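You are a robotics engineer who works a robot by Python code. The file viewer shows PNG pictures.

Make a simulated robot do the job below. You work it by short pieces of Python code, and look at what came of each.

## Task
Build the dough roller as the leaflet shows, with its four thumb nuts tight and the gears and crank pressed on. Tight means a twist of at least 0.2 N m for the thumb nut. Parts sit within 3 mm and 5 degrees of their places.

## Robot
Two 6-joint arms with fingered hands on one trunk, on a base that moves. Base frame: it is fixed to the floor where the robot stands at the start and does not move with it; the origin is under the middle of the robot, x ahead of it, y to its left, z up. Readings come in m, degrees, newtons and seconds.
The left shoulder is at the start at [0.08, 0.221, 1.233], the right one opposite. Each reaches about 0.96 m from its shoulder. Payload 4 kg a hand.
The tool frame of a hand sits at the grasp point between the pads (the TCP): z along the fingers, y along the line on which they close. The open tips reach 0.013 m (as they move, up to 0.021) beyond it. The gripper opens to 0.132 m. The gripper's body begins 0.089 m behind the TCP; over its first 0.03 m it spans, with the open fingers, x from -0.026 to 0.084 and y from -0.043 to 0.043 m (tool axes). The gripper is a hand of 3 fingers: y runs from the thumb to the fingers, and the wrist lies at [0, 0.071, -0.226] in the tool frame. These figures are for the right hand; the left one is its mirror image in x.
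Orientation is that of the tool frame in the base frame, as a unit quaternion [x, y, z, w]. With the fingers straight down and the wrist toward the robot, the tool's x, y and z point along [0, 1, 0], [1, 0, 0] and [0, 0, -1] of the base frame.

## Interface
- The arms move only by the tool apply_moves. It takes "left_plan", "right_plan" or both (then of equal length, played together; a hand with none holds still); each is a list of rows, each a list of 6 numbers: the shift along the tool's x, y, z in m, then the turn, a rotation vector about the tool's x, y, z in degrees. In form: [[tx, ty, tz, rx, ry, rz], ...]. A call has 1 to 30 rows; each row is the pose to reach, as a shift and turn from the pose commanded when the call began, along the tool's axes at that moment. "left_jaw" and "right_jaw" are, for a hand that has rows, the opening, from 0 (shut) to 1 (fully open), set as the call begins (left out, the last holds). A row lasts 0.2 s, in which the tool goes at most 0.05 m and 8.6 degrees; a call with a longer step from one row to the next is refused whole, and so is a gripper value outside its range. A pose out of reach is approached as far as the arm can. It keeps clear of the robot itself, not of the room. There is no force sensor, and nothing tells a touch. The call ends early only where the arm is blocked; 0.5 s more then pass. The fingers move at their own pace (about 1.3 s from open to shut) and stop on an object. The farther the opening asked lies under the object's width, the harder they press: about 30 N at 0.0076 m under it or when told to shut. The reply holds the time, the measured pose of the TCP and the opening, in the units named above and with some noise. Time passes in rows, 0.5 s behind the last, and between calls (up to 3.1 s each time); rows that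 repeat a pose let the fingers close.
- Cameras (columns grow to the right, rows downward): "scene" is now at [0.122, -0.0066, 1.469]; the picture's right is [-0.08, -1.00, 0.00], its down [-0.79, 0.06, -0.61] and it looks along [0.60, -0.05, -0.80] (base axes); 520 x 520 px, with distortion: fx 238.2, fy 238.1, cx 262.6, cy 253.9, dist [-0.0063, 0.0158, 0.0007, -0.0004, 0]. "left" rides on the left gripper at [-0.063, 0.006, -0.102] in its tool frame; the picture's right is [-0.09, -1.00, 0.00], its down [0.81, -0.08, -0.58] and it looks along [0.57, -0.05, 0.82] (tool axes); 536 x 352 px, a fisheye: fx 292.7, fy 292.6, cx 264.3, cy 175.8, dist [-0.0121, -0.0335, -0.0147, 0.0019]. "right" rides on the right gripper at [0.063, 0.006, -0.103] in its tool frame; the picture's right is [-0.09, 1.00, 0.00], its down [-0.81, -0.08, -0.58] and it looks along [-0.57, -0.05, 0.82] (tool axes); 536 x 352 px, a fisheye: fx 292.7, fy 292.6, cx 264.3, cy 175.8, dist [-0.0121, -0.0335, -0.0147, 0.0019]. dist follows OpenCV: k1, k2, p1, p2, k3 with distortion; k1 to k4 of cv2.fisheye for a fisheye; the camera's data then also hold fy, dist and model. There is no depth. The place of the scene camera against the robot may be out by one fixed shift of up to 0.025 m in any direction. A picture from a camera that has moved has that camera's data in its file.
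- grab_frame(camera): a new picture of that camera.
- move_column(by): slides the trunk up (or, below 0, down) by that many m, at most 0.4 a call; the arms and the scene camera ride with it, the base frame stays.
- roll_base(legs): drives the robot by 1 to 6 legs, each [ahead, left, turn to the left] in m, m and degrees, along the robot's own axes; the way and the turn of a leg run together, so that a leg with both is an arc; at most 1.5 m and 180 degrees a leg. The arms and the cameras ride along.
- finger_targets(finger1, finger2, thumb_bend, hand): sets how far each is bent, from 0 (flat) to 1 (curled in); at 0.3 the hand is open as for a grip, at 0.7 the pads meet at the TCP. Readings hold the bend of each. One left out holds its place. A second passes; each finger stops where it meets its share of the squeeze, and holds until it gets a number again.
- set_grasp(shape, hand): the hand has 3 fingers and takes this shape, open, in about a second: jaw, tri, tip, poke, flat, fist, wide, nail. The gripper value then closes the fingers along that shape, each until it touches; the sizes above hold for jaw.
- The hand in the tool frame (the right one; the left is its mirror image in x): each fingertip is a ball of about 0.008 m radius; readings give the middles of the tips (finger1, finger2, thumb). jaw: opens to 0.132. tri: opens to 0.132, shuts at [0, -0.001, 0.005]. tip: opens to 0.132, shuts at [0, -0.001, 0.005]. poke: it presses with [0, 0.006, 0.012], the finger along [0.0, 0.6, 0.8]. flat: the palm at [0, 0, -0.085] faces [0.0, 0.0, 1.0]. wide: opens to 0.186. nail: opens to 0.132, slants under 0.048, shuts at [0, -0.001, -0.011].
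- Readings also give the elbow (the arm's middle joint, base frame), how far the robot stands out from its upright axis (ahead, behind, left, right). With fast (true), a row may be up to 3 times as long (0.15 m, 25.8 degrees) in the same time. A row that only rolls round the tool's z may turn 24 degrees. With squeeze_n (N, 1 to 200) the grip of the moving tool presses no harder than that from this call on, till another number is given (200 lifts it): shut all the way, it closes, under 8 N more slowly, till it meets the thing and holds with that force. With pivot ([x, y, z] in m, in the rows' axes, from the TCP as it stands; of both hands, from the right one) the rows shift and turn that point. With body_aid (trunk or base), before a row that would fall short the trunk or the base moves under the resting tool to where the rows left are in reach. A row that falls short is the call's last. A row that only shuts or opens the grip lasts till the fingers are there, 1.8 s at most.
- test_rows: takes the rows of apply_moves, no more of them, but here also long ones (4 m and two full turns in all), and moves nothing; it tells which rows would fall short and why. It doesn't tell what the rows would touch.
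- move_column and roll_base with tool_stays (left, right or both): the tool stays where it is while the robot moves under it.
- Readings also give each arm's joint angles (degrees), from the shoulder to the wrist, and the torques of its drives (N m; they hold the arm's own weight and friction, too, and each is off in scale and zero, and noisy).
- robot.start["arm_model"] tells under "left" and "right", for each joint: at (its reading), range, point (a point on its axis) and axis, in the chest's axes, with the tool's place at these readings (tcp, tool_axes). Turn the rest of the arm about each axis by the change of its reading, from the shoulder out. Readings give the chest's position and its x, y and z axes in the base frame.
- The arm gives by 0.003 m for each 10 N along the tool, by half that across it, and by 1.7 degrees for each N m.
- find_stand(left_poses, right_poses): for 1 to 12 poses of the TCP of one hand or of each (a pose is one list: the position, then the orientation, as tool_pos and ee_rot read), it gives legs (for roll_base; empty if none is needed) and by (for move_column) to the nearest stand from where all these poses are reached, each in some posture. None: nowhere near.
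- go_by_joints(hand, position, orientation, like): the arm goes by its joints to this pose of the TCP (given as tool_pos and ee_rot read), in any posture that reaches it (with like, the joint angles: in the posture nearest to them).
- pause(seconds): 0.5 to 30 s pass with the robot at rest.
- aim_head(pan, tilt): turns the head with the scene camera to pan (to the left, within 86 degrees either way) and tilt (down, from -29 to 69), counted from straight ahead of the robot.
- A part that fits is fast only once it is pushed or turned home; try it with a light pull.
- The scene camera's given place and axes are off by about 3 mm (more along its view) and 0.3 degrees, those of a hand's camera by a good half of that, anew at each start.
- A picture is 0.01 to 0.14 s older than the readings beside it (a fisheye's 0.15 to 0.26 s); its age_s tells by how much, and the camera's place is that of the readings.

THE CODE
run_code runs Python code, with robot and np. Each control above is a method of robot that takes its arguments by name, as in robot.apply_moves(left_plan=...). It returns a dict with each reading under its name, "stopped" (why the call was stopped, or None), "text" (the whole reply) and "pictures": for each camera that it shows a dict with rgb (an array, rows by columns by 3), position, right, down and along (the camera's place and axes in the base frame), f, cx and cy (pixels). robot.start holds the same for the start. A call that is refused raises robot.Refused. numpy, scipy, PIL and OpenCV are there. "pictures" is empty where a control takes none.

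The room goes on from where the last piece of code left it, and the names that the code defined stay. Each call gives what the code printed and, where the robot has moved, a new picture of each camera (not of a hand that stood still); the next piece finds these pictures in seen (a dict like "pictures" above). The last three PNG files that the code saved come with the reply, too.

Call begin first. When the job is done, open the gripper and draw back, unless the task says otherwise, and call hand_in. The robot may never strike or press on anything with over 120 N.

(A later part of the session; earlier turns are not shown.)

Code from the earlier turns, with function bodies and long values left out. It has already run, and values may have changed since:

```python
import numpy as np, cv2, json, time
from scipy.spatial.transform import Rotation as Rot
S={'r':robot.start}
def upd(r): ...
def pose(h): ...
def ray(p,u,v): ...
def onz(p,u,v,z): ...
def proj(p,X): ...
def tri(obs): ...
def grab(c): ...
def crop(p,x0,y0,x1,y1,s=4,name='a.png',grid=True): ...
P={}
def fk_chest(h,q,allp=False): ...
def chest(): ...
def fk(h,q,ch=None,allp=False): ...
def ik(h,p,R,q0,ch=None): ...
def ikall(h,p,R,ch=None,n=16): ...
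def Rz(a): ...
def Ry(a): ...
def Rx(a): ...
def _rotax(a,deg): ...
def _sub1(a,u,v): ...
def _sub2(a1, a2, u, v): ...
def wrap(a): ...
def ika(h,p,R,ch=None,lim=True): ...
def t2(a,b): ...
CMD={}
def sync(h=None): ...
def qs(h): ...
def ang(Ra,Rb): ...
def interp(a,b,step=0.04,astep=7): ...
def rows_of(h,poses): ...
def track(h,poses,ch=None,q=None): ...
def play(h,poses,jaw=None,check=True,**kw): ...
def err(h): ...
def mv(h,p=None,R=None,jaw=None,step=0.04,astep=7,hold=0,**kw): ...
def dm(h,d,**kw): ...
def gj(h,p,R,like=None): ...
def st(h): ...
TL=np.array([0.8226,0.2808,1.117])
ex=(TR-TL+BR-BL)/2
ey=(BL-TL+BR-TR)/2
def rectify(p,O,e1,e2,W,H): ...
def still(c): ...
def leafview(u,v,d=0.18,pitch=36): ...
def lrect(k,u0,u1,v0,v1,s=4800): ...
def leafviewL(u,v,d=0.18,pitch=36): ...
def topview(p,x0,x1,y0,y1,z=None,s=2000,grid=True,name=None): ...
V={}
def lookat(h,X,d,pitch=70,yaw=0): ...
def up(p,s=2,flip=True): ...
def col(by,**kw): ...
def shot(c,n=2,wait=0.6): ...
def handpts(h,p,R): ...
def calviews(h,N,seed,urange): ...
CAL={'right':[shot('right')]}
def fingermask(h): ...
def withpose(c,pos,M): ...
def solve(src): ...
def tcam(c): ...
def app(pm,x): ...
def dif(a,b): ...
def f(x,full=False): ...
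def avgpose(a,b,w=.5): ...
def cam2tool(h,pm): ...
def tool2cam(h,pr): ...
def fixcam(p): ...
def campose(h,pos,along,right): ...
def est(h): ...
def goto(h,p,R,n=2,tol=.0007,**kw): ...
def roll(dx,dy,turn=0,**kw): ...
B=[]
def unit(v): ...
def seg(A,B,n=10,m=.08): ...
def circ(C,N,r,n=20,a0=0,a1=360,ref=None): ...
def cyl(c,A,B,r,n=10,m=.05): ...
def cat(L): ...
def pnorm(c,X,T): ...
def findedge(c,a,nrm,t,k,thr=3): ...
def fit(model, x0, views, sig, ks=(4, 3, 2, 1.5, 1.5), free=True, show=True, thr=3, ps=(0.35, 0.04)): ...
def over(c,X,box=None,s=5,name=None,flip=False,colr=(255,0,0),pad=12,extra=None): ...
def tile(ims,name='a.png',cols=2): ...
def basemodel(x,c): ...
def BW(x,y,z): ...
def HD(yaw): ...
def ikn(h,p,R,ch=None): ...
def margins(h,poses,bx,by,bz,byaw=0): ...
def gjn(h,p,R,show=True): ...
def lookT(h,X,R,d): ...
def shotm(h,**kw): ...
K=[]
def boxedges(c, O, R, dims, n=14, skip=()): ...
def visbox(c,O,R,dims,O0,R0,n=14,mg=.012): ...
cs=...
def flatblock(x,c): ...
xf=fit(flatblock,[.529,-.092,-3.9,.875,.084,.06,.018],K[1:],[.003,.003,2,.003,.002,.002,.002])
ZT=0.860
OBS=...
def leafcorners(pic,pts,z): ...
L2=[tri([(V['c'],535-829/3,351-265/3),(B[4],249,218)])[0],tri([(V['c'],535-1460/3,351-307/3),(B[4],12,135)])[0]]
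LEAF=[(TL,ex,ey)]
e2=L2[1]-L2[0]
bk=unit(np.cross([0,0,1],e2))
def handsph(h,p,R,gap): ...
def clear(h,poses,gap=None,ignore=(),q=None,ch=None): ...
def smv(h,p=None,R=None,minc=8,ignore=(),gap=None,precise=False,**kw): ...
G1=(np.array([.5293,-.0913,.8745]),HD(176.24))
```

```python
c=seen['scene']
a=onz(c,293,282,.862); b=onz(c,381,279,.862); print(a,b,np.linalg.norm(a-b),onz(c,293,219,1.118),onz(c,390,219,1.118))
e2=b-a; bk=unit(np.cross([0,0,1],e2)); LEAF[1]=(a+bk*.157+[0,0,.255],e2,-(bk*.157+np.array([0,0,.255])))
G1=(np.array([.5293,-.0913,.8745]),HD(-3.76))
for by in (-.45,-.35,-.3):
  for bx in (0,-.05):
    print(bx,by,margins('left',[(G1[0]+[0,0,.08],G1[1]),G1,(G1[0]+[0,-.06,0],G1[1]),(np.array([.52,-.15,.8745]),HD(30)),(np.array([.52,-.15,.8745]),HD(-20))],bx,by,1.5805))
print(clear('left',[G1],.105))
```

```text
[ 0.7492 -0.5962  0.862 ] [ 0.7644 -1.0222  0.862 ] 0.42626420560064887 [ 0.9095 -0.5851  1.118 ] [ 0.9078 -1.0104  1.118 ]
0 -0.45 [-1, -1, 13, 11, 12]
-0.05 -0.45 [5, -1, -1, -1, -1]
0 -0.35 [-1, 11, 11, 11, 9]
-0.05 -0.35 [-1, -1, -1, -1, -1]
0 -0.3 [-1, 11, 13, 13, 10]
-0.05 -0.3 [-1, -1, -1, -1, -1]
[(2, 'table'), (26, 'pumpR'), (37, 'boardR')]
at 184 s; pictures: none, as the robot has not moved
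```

```python
def beststand(req,bxs=(-.04,0,.04,.08,.12,.16),bys=None,bzs=(1.48,1.53,1.58),top=4):
    out=[]
    for bx in bxs:
        for by in bys:
            for bz in bzs:
                m=sum([margins(h,ps,bx,by,bz) for h,ps in req],[]); out.append((min(m),round(bx,3),round(by,3),bz,m))
    out.sort(key=lambda x:-x[0])
    for o in out[:top]: print(o)
    return out[0]
ps=[(G1[0]+[0,0,.05],G1[1]),G1,(G1[0]+[0,-.06,0],G1[1]),(G1[0]+[0,-.06,0.05],G1[1])]
beststand([('left',ps)],bys=np.arange(-.6,-.1,.05))
G2=(np.array([.5,-.15,.8745]),HD(170))
RH=lambda yaw,t=90: Rz(yaw)@Ry(-t)@HD(90)
print(RH(-30))
beststand([('left',[G2,(G2[0]+[0,0,.1],G2[1]),(np.array([.46,-.15,.98]),RH(0,45)),(np.array([.46,-.15,.98]),RH(0)),(np.array([.46,-.15,.895]),RH(0))])],bys=np.arange(-.7,-.1,.05))
```

```text
(-1, -0.04, np.float64(-0.6), 1.48, [2, -1, 6, -1])
(-1, -0.04, np.float64(-0.6), 1.53, [-1, -1, -1, 6])
(-1, -0.04, np.float64(-0.6), 1.58, [-1, -1, -1, -1])
(-1, -0.04, np.float64(-0.55), 1.48, [-1, 9, -1, -1])
[[-0.     0.5    0.866]
 [ 0.     0.866 -0.5  ]
 [-1.     0.    -0.   ]]
(26, 0.12, np.float64(-0.15), 1.58, [37, 29, 35, 30, 26])
(25, 0.12, np.float64(-0.15), 1.53, [33, 25, 28, 30, 30])
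(24, -0.04, np.float64(-0.5), 1.53, [31, 24, 25, 29, 28])
(23, 0.04, np.float64(-0.45), 1.58, [30, 23, 29, 23, 24])
at 184 s; pictures: none, as the robot has not moved
```

```python
roll(0,.75); col(-.05); sync()
G1=(np.array([.5293,-.0913,.8745]),HD(176.24))
smv('right',[.5,-.02,1.12],Ry(-15)@HD(215))
smv('right',G1[0]+[0,-.02,.14],G1[1],precise=True)
c=shotm('right'); st('right')
xf2=fit(flatblock,[.5293,-.0913,-3.76,.876,.084,.06,.016],[c],[.002,.002,1,.001,.0003,.0003,.0003])
over(c,flatblock(xf2,c)[0],None,6,'a.png')
```

```text
base [0.0003, 0.2979, -0.0] [0.0045, 0.2978, 1.5806] [1.0, -0.0021, -0.0014] [0.533, 0.29, 0.41, 0.415]
right t 197.0 pos [0.5306, -0.1113, 1.0155] err [1.3 0.  1. ] [-0.08  0.08 -0.21] gap 0.1321 q [25.9, 7.1, 0.0, 102.4, 14.6, -72.0, 158.2]
fit [ 0.5319 -0.0925 -3.6572  0.8761  0.084   0.0601  0.0161] 
 sd [0.0004 0.0004 0.2268 0.0007 0.0002 0.0002 0.0003] med px 0.25 n 96/98
at 197 s; pictures: scene, right, left, a.png
```

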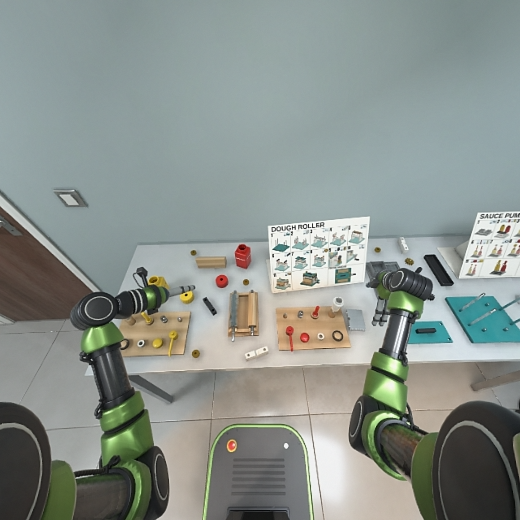

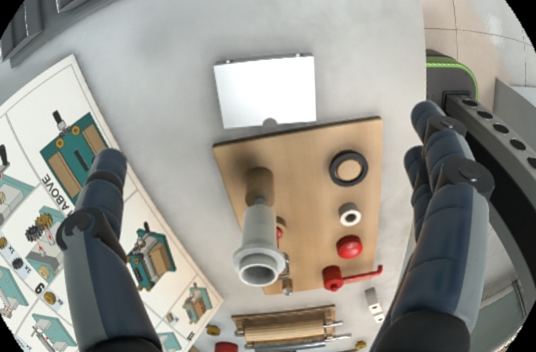

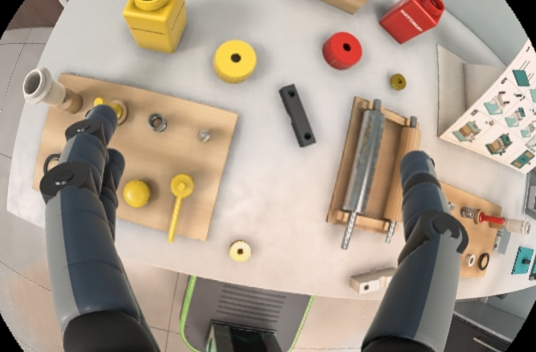

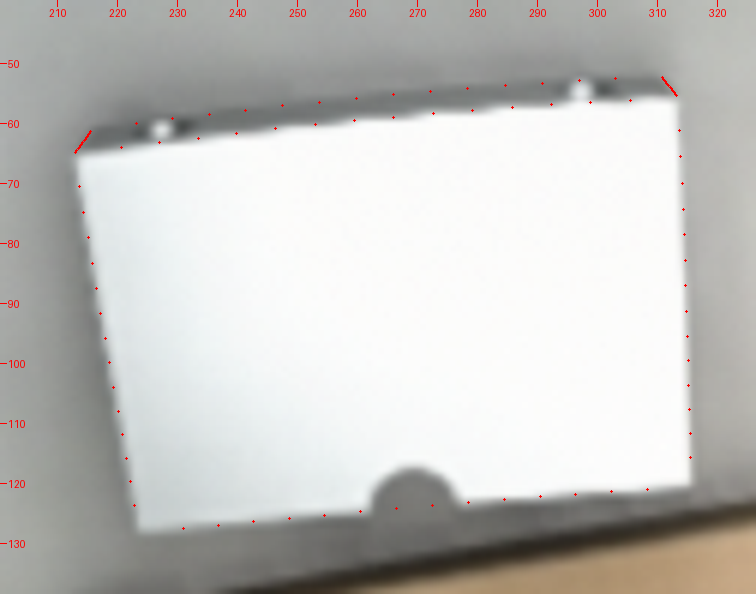

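```python
def jaw(h,v,n=1,**kw):
    r=play(h,[CMD[h]]*n,jaw=v,check=False,**kw); return r
TIP=[]
for v in (1,.9,.8,.7,.6,.5,.4,.3,.2,.12,.06,0):
    jaw('right',v); r=upd(robot.pause(seconds=.5)); TIP.append((v,r['right_finger_gap'],np.array(r['right_fingertips']))); print(v,r['right_finger_gap'],r['right_fingertips'],r['right_bend'])
    if v in(.12,): cs=shot('right'); c2=shot('scene')
jaw('right',.8)
tile([up(cs,2,False),crop(c2,350,250,450,350,7,None)])
```

```text
1 0.1321 [[0.0122, 0.0739, 0.0049], [-0.0117, 0.0737, 0.0045], [0.0001, -0.0752, 0.0045]] [0.3, 0.3, 0.3]
0.9 0.1182 [[0.0123, 0.068, 0.0051], [-0.0112, 0.0678, 0.0048], [-0.0005, -0.0679, 0.004]] [0.34, 0.34, 0.34]
0.8 0.1067 [[0.0115, 0.0607, 0.0056], [-0.0121, 0.0618, 0.0053], [-0.0004, -0.0619, 0.0039]] [0.38, 0.38, 0.37]
0.7 0.0922 [[0.0124, 0.0537, 0.0059], [-0.0118, 0.0542, 0.0061], [0.0011, -0.0554, 0.0042]] [0.42, 0.42, 0.43]
0.6 0.079 [[0.0115, 0.048, 0.0048], [-0.0121, 0.0478, 0.0051], [-0.0006, -0.0479, 0.0042]] [0.46, 0.46, 0.46]
0.5 0.0656 [[0.0119, 0.0408, 0.0044], [-0.0117, 0.0411, 0.0052], [0.0007, -0.0417, 0.0041]] [0.5, 0.5, 0.5]
0.4 0.0529 [[0.0121, 0.0336, 0.005], [-0.0119, 0.0342, 0.005], [-0.0004, -0.035, 0.0042]] [0.54, 0.54, 0.54]
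0.3 0.0388 [[0.0114, 0.0292, 0.0046], [-0.0121, 0.0283, 0.0045], [-0.001, -0.0291, 0.0042]] [0.58, 0.58, 0.58]
0.2 0.0268 [[0.0116, 0.0209, 0.0052], [-0.0117, 0.0214, 0.0048], [0.0001, -0.0228, 0.0041]] [0.62, 0.62, 0.62]
0.12 0.0166 [[0.0126, 0.0165, 0.0049], [-0.0123, 0.0159, 0.0053], [0.0007, -0.0165, 0.0045]] [0.65, 0.65, 0.65]
0.06 0.0075 [[0.0118, 0.0121, 0.0056], [-0.0121, 0.0123, 0.0048], [0.0001, -0.0129, 0.0041]] [0.68, 0.68, 0.68]
0 0.0001 [[0.0118, -0.0002, 0.0025], [-0.0123, 0.0003, 0.0028], [0.0, 0.0, -0.0006]] [0.74, 0.74, 0.76]
at 218 s; pictures: scene, right
```

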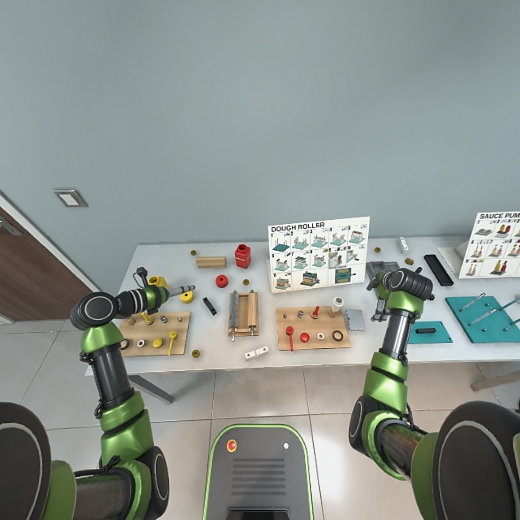

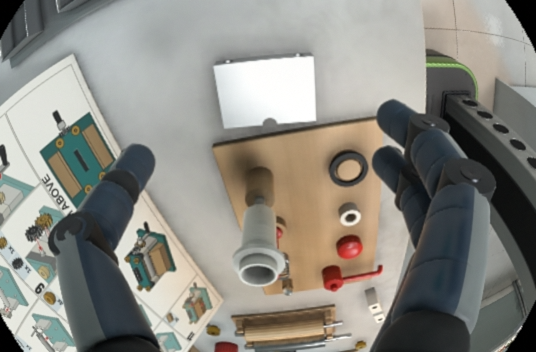

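```python
G1=(np.array([.5316,-.0935,.8750]),HD(176.3))
smv('right',G1[0]+[0,0,.03],G1[1],precise=True)
print(clear('right',[G1]))
goto('right',*G1,step=.012)
c=shot('right'); print(c['T'][0]); 
tile([up(cs,1.6,False),up(c,1.6,False),crop(c2,350,250,450,350,5.5,None)],'a.png')
```

```text
[(2, 'table'), (28, 'boardR'), (28, 'pumpR')]
[ 0.5318 -0.0951  0.8755]
at 225 s; pictures: scene, right, a.png
```

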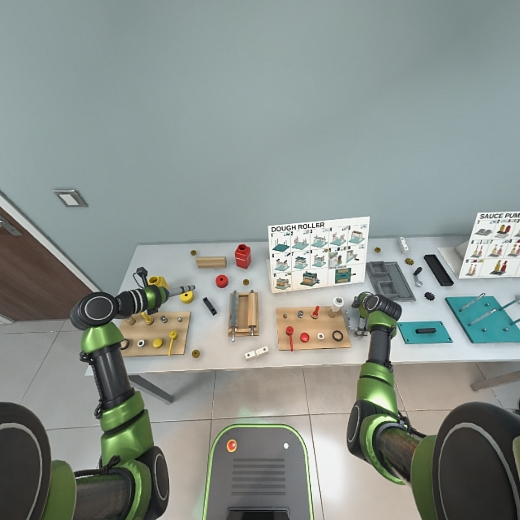

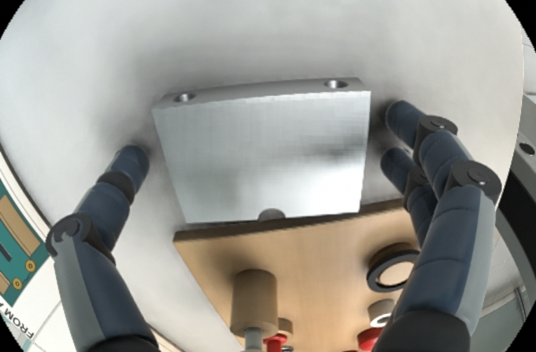

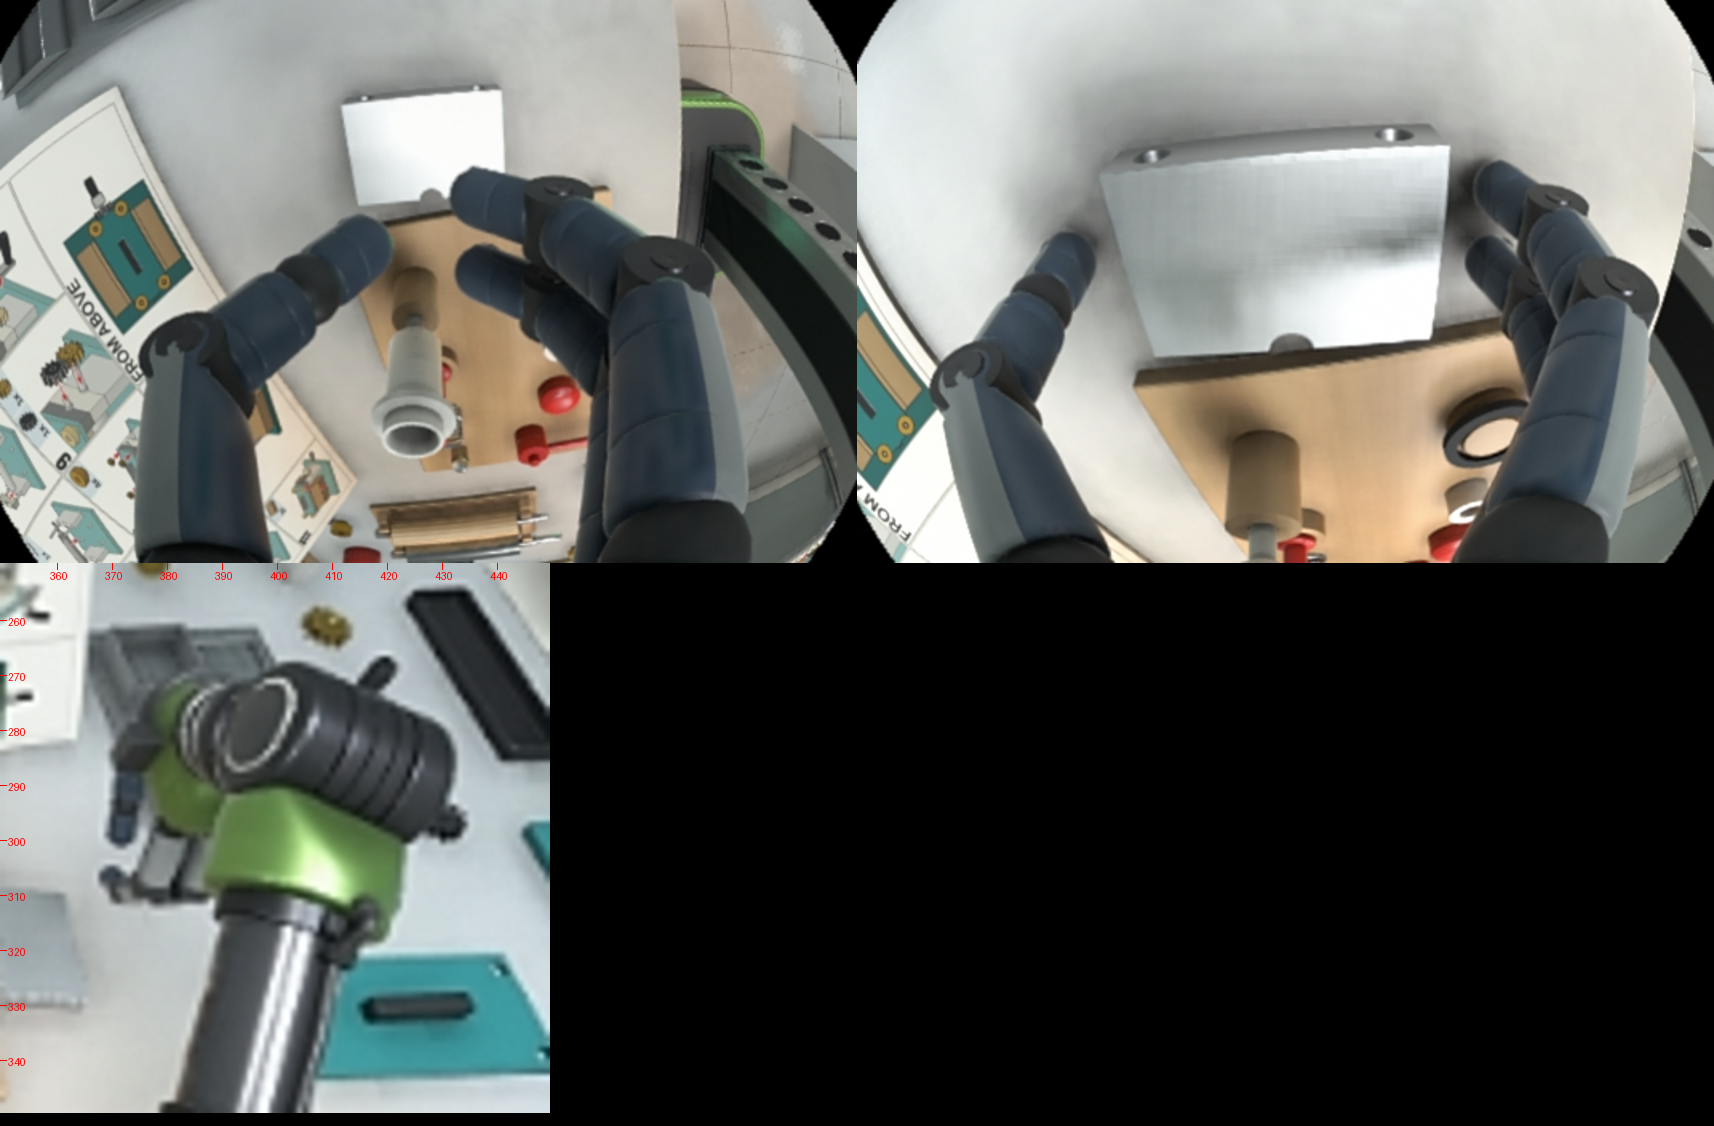

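```python
jaw('right',0,squeeze_n=20); r=upd(robot.pause(seconds=.5)); print(r['right_finger_gap'],r['right_fingertips']); st('right')
dm('right',[0,0,.012],step=.006); c=shot('right'); print(S['r']['right_finger_gap'],S['r']['right_fingertips'])
```

```text
0.0767 [[0.0126, 0.0486, 0.0056], [-0.0117, 0.0478, 0.0049], [-0.0004, -0.0471, 0.0046]]
right t 227.3 pos [0.5316, -0.0944, 0.8753] err [ 0.  -0.9  0.3] [ 0.33  0.15 -0.03] gap 0.0767 q [23.9, 5.9, 0.0, 80.6, 17.3, -49.7, 152.9]
0.0768 [[0.0126, 0.0486, 0.0056], [-0.0117, 0.0478, 0.0049], [-0.0004, -0.0471, 0.0046]]
at 229 s; pictures: scene, right
```

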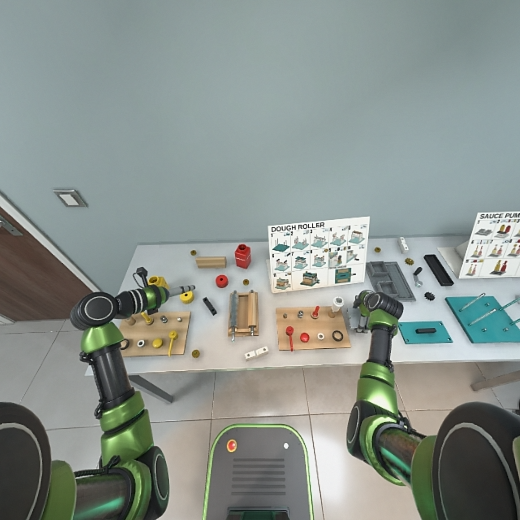

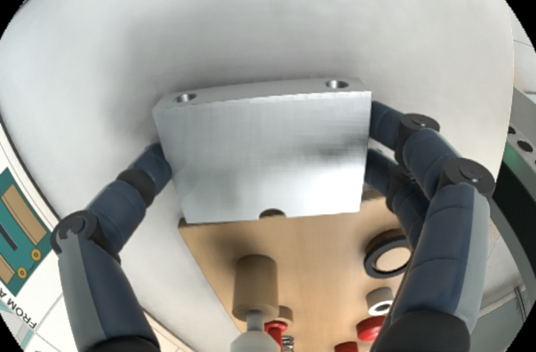

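```python
cin=c
smv('right',[.50,-.158,.887],HD(180),step=.02,precise=True)
goto('right',[.50,-.158,.8748],HD(180),step=.005,n=1)
jaw('right',.8,2); dm('right',[0,0,.05],step=.015); c=shot('right')
def flatblock(x,c):
    R=Rz(x[2]); O=np.array([x[0],x[1],x[3]-x[6]/2]); 
    return visbox(c,O,R,(x[4],x[5],x[6]),O0,R0b)
O0=np.array([.5,-.156,.868]);R0b=Rz(0)
dm('right',[0,.0,.06]); c2=shot('right')
xf=fit(flatblock,[.5,-.156,0,.876,.084,.06,.016],[c,c2],[.003,.003,2,.002,.002,.002,.002])
tile([over(v,flatblock(xf,v)[0],None,5) for v in fit.views],'a.png')
```

```text
fit [ 0.499  -0.1544 -0.3453  0.8758  0.0842  0.0603  0.0181] 
 sd [0.0003 0.0005 0.1246 0.0013 0.0006 0.0004 0.0006] med px 0.19 n 196/196
at 240 s; pictures: scene, right, a.png
```

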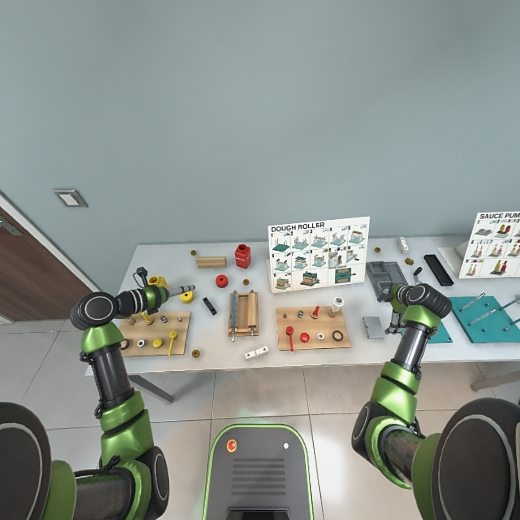

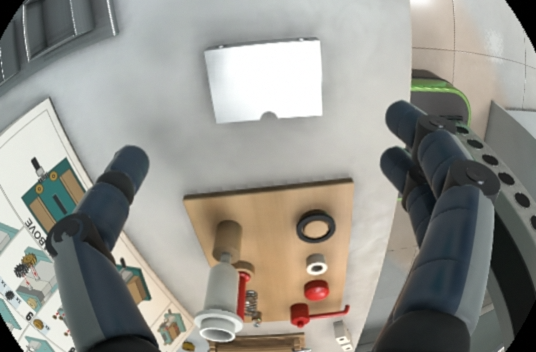

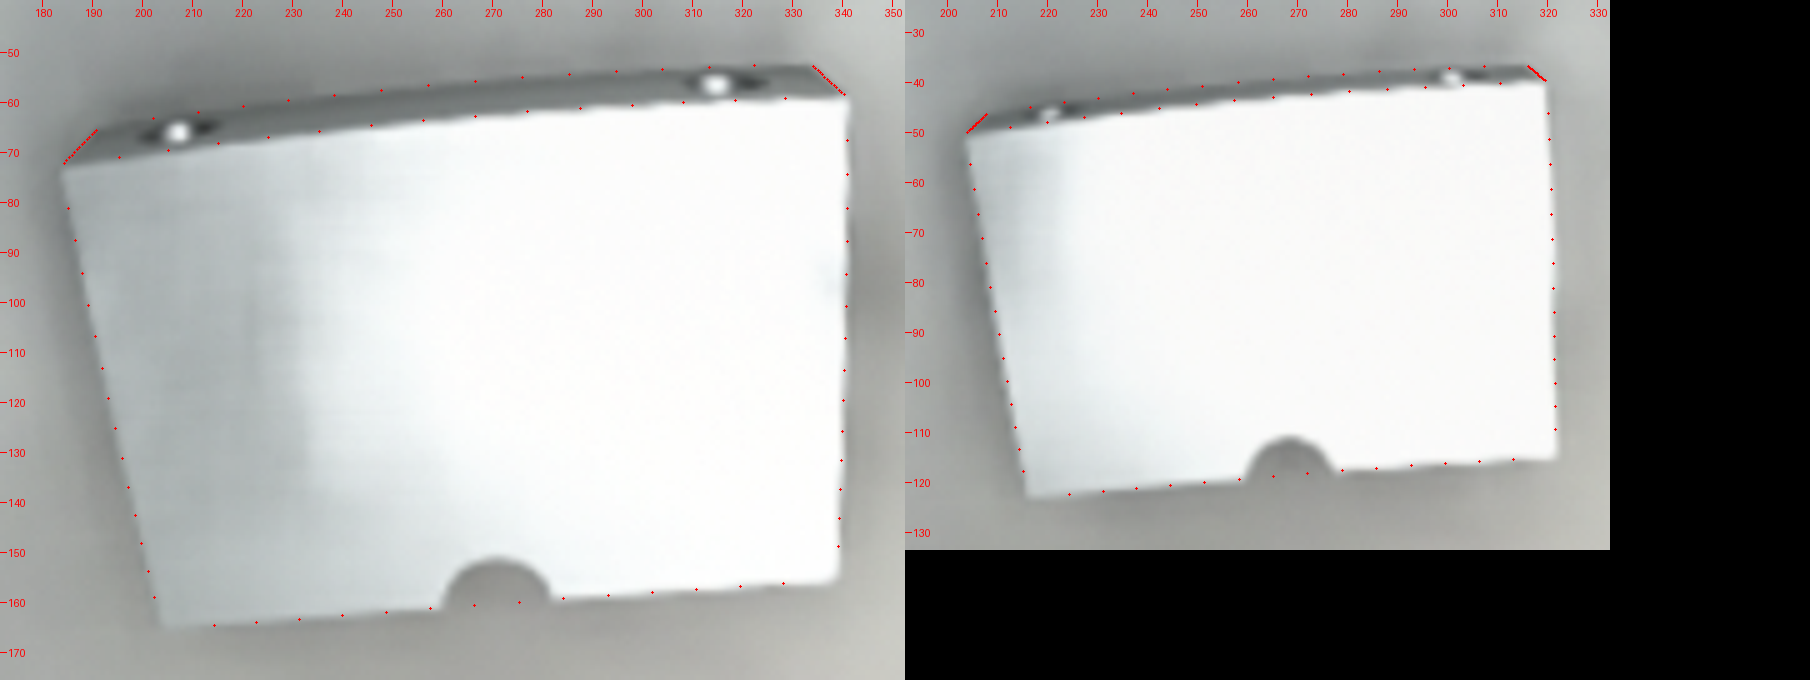

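```python
ZT=.859
def handsph(h,p,R,gap):
    sx=1 if h=='right' else -1; g=gap/2; L=[]
    for x,s in((.012,1),(-.012,1),(0,-1)):
        pl=np.array([[x,s*.035,-.09,.014],[x,s*min(.072,.05+g*.42),-.035,.012],[x,s*min(.075,g*.72+.028),-.010,.009],[x,s*(g+.008),.005,.008]])
        for a,b in zip(pl[:-1],pl[1:]): L+=[a+(b-a)*t for t in(0,.5)]
        L.append(pl[-1])
    L+=[[0,.012,-.115,.03],[0,-.012,-.115,.03],[0,.01,-.145,.045],[0,.04,-.185,.048],[0,.07,-.226,.065]]
    L+=[[sx*.068,y,-.108,.02] for y in(-.012,.006,.024)]+[[sx*.07,.006,-.13,.022]]
    L=np.array(L); return p+L[:,:3]@R.T,L[:,3]
smv('right',[.5,-.02,1.12],Ry(-15)@HD(215)); smv('right',[.48,.02,1.15],Ry(-35)@HD(255))
G2=(np.array([.499,-.1445,.8742]),HD(179.7))
U=(np.array([.435,-.15,ZT+.040]),RH(-30))
G3=(np.array([.435,-.15,.915]),HD(150))
beststand([('left',[G2,(G2[0]+[0,0,.1],G2[1]),(np.array([.46,-.15,.98]),Rz(-30)@Ry(-45)@HD(90)),(U[0]+[0,0,.06],U[1]),U,(U[0]-.06*U[1][:,2],U[1]),G3,(G3[0]+[0,0,.17],G3[1])])],bys=np.arange(-.7,-.2,.05),bxs=(-.08,-.04,0,.04),bzs=(1.43,1.48,1.53,1.58))
```

```text
(7, -0.08, np.float64(-0.25), 1.53, [12, 8, 29, 33, 32, 25, 13, 7])
(6, 0.04, np.float64(-0.3), 1.58, [10, 6, 23, 15, 18, 8, 22, 13])
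(5, -0.08, np.float64(-0.25), 1.48, [10, 7, 24, 34, 33, 25, 11, 5])
(5, -0.04, np.float64(-0.25), 1.53, [14, 9, 28, 31, 30, 22, 11, 5])
at 243 s; pictures: scene, right
```

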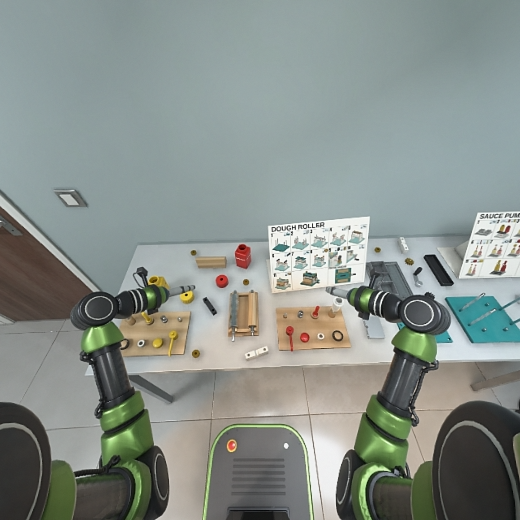

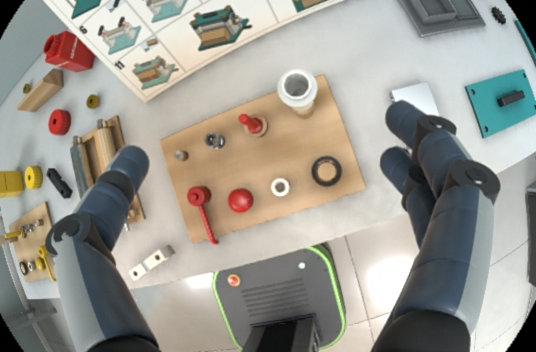

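```python
seq=[G2,(G2[0]+[0,0,.1],G2[1]),(np.array([.46,-.15,.98]),Rz(-30)@Ry(-45)@HD(90)),(U[0]+[0,0,.06],U[1]),U,(U[0]-.06*U[1][:,2],U[1]),G3,(G3[0]+[0,0,.17],G3[1])]
for bx in (-.15,-.1,-.05):
  for by in (-.55,-.5,-.45,-.4):
    for bz in (1.48,1.53): print(bx,by,bz,margins('left',seq,bx,by,bz))
```

```text
-0.15 -0.55 1.48 [19, 14, 1, 5, -1, -1, 40, 18]
-0.15 -0.55 1.53 [24, 16, 6, -1, -1, -1, 47, 24]
-0.15 -0.5 1.48 [12, 8, 3, 6, -1, -1, 42, 19]
-0.15 -0.5 1.53 [16, 10, 8, -1, -1, -1, 49, 26]
-0.15 -0.45 1.48 [5, 2, 6, 10, -1, 7, 39, 20]
-0.15 -0.45 1.53 [7, 4, 11, 13, -1, -1, 43, 27]
-0.15 -0.4 1.48 [-1, -1, 10, 15, 17, 10, 33, 22]
-0.15 -0.4 1.53 [-1, -1, 15, 16, -1, -1, 37, 25]
-0.1 -0.55 1.48 [20, 15, -1, -1, -1, -1, 36, 14]
-0.1 -0.55 1.53 [24, 17, 1, -1, -1, -1, 43, 20]
-0.1 -0.5 1.48 [13, 9, -1, 1, 7, -1, 39, 15]
-0.1 -0.5 1.53 [16, 11, 4, 5, -1, -1, 46, 22]
-0.1 -0.45 1.48 [6, 3, 3, 6, 8, 1, 40, 17]
-0.1 -0.45 1.53 [8, 4, 7, 8, -1, -1, 44, 24]
-0.1 -0.4 1.48 [-1, -1, 7, 11, 13, 5, 33, 19]
-0.1 -0.4 1.53 [-1, -1, 12, 13, -1, 10, 37, 25]
-0.05 -0.55 1.48 [22, 17, -1, -1, -1, -1, 33, 10]
-0.05 -0.55 1.53 [26, 19, -1, -1, -1, -1, 40, 17]
-0.05 -0.5 1.48 [15, 11, -1, -1, 0, -1, 36, 12]
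-0.05 -0.5 1.53 [18, 13, -1, -1, -1, -1, 43, 19]
-0.05 -0.45 1.48 [7, 4, -1, 1, 3, -1, 40, 14]
-0.05 -0.45 1.53 [9, 5, 3, 3, -1, 3, 45, 22]
-0.05 -0.4 1.48 [-1, -1, 4, 7, 8, -1, 34, 16]
-0.05 -0.4 1.53 [-1, -1, 8, 8, 11, 4, 38, 25]
at 243 s; pictures: none, as the robot has not moved
```

```python
c0=robot.start['pictures']['right']
upd(robot.aim_head(pan=-85,tilt=55)); a=shot('scene',1); upd(robot.aim_head(pan=85,tilt=55)); b=shot('scene',1); upd(robot.aim_head(pan=0,tilt=52))
print('cab floor pts',onz(c0,256,249,0),onz(c0,238,170,0), 'top',onz(c0,238,170,.85),onz(c0,222,296,.85),onz(c0,130,178,.85))
tile([topview(c0,-1,1,-2,0,0.0,400),topview(a,-1,1,-2,0,0.0,400),up(a,1.5,False),up(b,1.5,False)],'a.png')
```

```text
cab floor pts [ 0.0569 -1.758   0.    ] [ 0.0312 -1.0678  0.    ] top [ 0.1769 -0.5061  0.85  ] [ 0.0398 -1.0189  0.85  ] [-0.0909 -0.5031  0.85  ]
at 252 s; pictures: scene, a.png
```

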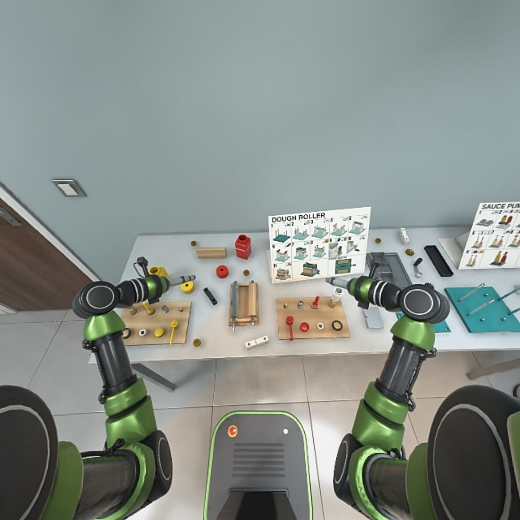

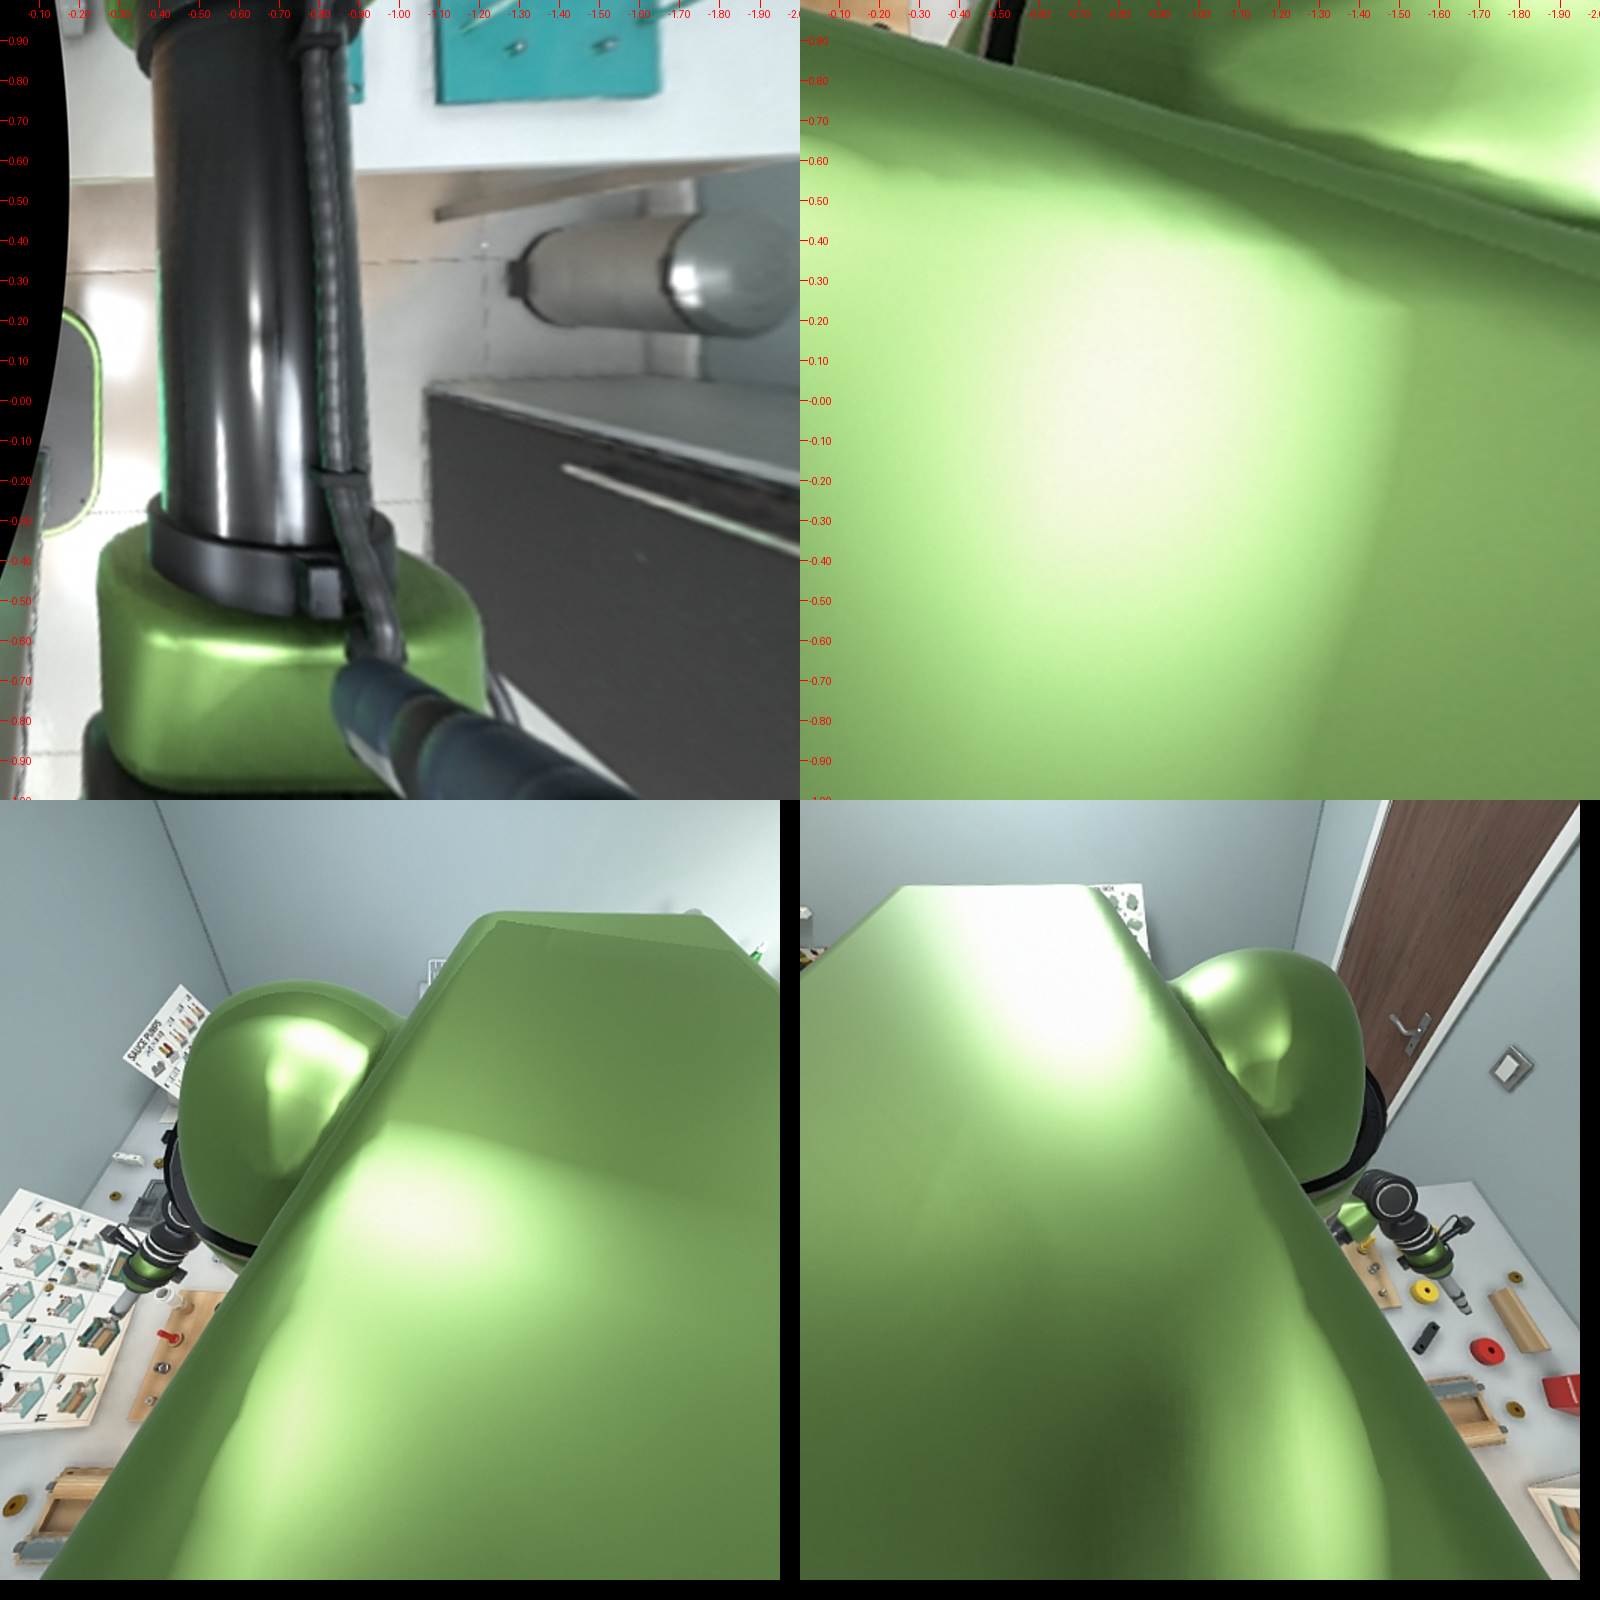

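```python
def stand(bx,by,bz=None,**kw):
    assert by>=-.73
    if bz is not None and bz>chest()[0][2]+.005:
        col(min(bz-chest()[0][2],S['r']['trunk travel left (down, up)'][1]-.002),**kw); sync()
    c,C=chest(); d=C.T@np.array([bx-c[0],by-c[1],0]); yw=np.degrees(np.arctan2(C[1,0],C[0,0]))
    if np.linalg.norm(d)>.012: roll(d[0],d[1],-yw if abs(yw)>.8 else 0,**kw)
    if bz is not None and bz<chest()[0][2]-.005: col(bz-chest()[0][2],**kw); sync()
stand(-.06,-.55)
smv('left',[.48,-.17,1.08],Ry(-12)@HD(140))
smv('left',G2[0]+[0,-.02,.12],G2[1]); jaw('left',.8)
smv('left',G2[0]+[0,0,.04],G2[1],precise=True); c=shot('left')
xf2=fit(flatblock,xf,[c],[.002,.002,1,.0007,.0003,.0003,.0003])
print(clear('left',[G2])); over(c,flatblock(xf2,c)[0],None,5,'a.png')
```

```text
base [-0.0614, -0.5496, 0.4] [-0.057, -0.5528, 1.53] [1.0, 0.0075, -0.0014] [0.533, 0.29, 0.413, 0.406]
fit [ 0.499  -0.155  -0.3045  0.876   0.0844  0.0601  0.0181] 
 sd [0.0004 0.0004 0.1953 0.0004 0.0002 0.0002 0.0003] med px 0.20 n 91/98
[(2, 'table'), (36, 'pumpR'), (70, 'stand')]
at 265 s; pictures: scene, right, left, a.png
```

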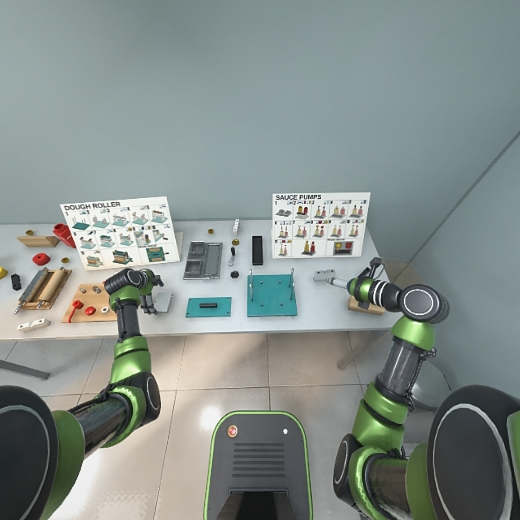

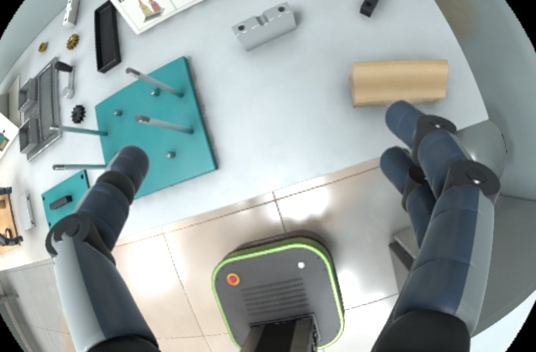

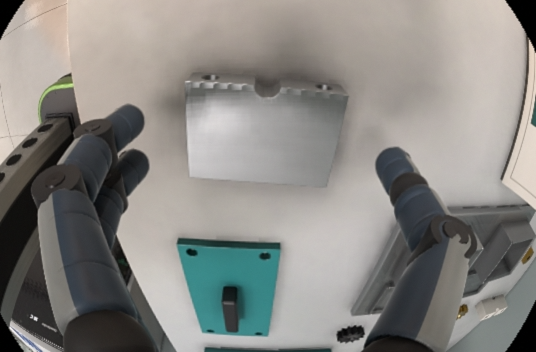

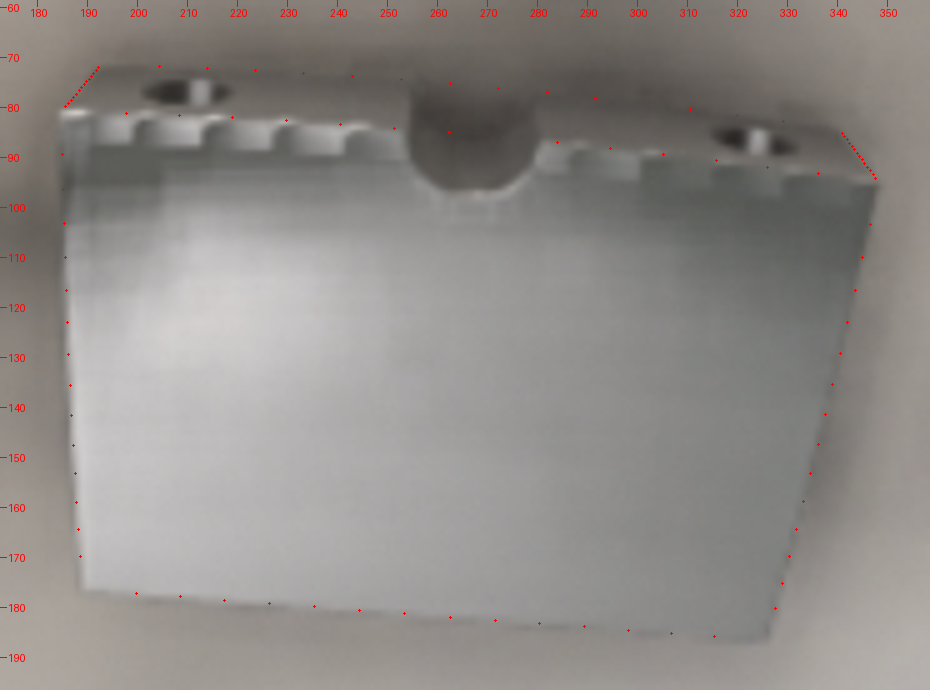

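```python
goto('left',G2[0]+[0,-.0005,0],G2[1],step=.012,n=1)
jaw('left',0,squeeze_n=25); r=upd(robot.pause(seconds=.5)); print(r['left_finger_gap'],r['left_fingertips'])
dm('left',[0,0,.02],step=.007); dm('left',[0,-.01,.08],step=.02)
c=shot('left'); print(S['r']['left_finger_gap'])
# block frame: x along length, y thickness, z up (notch), origin at centre
def P6(x,T0): return T0[0]+np.array(x[:3])*1e-3, Rot.from_rotvec(np.radians(x[3:6])).as_matrix()@T0[1]
def mul(A,Bq): return A[0]+A[1]@Bq[0],A[1]@Bq[1]
def inv(A): return -A[1].T@A[0],A[1].T
def fitbox(views,T0,dims,sig=(3,3,3,2,2,2),**kw):
    f=lambda x,c: visbox(c,*P6(x,T0),dims,*T0)
    x=fit(f,np.zeros(6),views,sig,**kw); return P6(x,T0),[over(v,f(x,v)[0],None,4) for v in fit.views]
T0=mul(c['T'],mul(inv(G2),(np.array([.499,-.155,.867]),Rx(-90))))
Tb,ims=fitbox([c],T0,(.084,.018,.06),free=False); INH=mul(inv(c['T']),Tb); print(INH); tile(ims,'a.png')
```

```text
0.0763 [[-0.0126, 0.0477, 0.0048], [0.0117, 0.0471, 0.0045], [-0.0008, -0.0464, 0.0042]]
0.0763
fit [-0.1556  0.2698  1.4762  0.8415 -0.0032 -0.1776] 
 sd [0.0604 0.0665 0.1165 0.2046 0.3436 0.2004] med px 0.14 n 93/98
(array([0.0102, 0.0001, 0.0057]), array([[-0.0021, -0.0147, -0.9999],
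       [-1.    , -0.    ,  0.0021],
       [-0.    ,  0.9999, -0.0147]]))
at 273 s; pictures: scene, left, a.png
```

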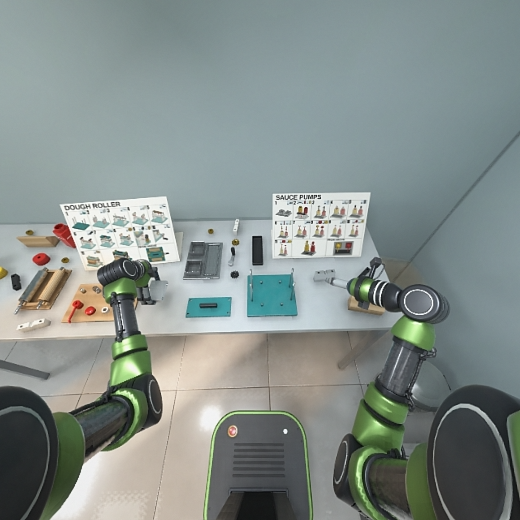

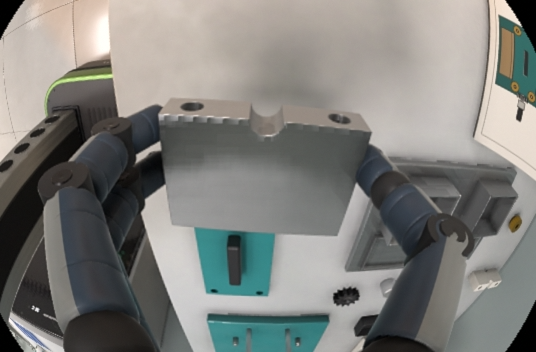

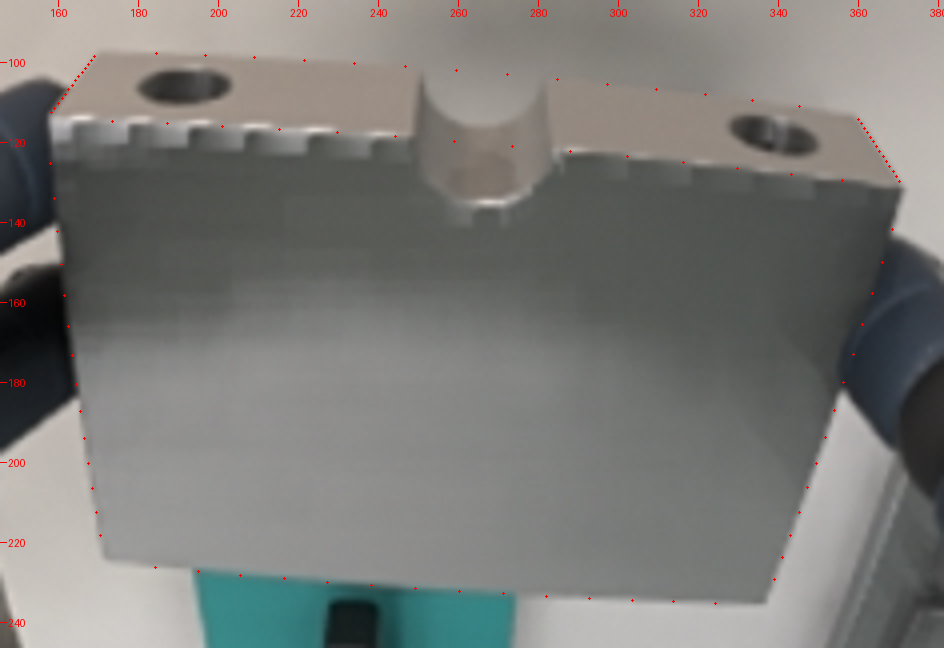

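```python
smv('left',[.46,-.2,1.06],Ry(-15)@HD(135))
stand(-.10,-.28,1.48); st('left')
Tgt=(np.array([.44,-.15,ZT+.030]),Rz(-30-90))   # block upright; y of block along the tool z
Th=mul(Tgt,inv(INH)); print(Th, ang(Th[1],U[1]))
smv('left',[.44,-.1,1.03],Rz(-30)@Ry(-45)@HD(90))
smv('left',Th[0]+[0,0,.06],Th[1]); smv('left',Th[0]+[0,0,.015],Th[1],precise=True)
c=shot('left'); Tb,ims=fitbox([c],mul(c['T'],INH),(.084,.018,.06),free=False); INH=mul(inv(c['T']),Tb); print(Tb); tile(ims,'a.png'); print(clear('left',[Th]))
```

```text
base [-0.1059, -0.2732, 0.8] [-0.102, -0.2733, 1.5296] [0.9999, 0.0139, -0.0016] [0.568, 0.29, 0.467, 0.405]
left t 278.7 pos [0.4105, 0.0812, 1.0121] err [0. 0. 0.] [0. 0. 0.] gap 0.0762 q [28.5, 1.8, 0.0, 112.9, 45.2, -86.7, 111.0]
(array([ 0.4351, -0.1473,  0.8993]), array([[-0.0117,  0.5   ,  0.8659],
       [ 0.0091,  0.866 , -0.4999],
       [-0.9999,  0.0021, -0.0147]])) 0.8487843382863554
fit [ 0.0382 -0.3583 -0.2003 -0.0032 -0.1786  0.3444] 
 sd [0.1175 0.0745 0.0737 0.1916 0.2001 0.3475] med px 0.14 n 91/98
(array([ 0.439 , -0.1497,  0.9034]), array([[-0.4921,  0.8705, -0.0043],
       [-0.8705, -0.4921,  0.0064],
       [ 0.0034,  0.0068,  1.    ]]))
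[(16, 'table'), (21, 'boardR'), (49, 'top')]
at 287 s; pictures: scene, right, left, a.png
```

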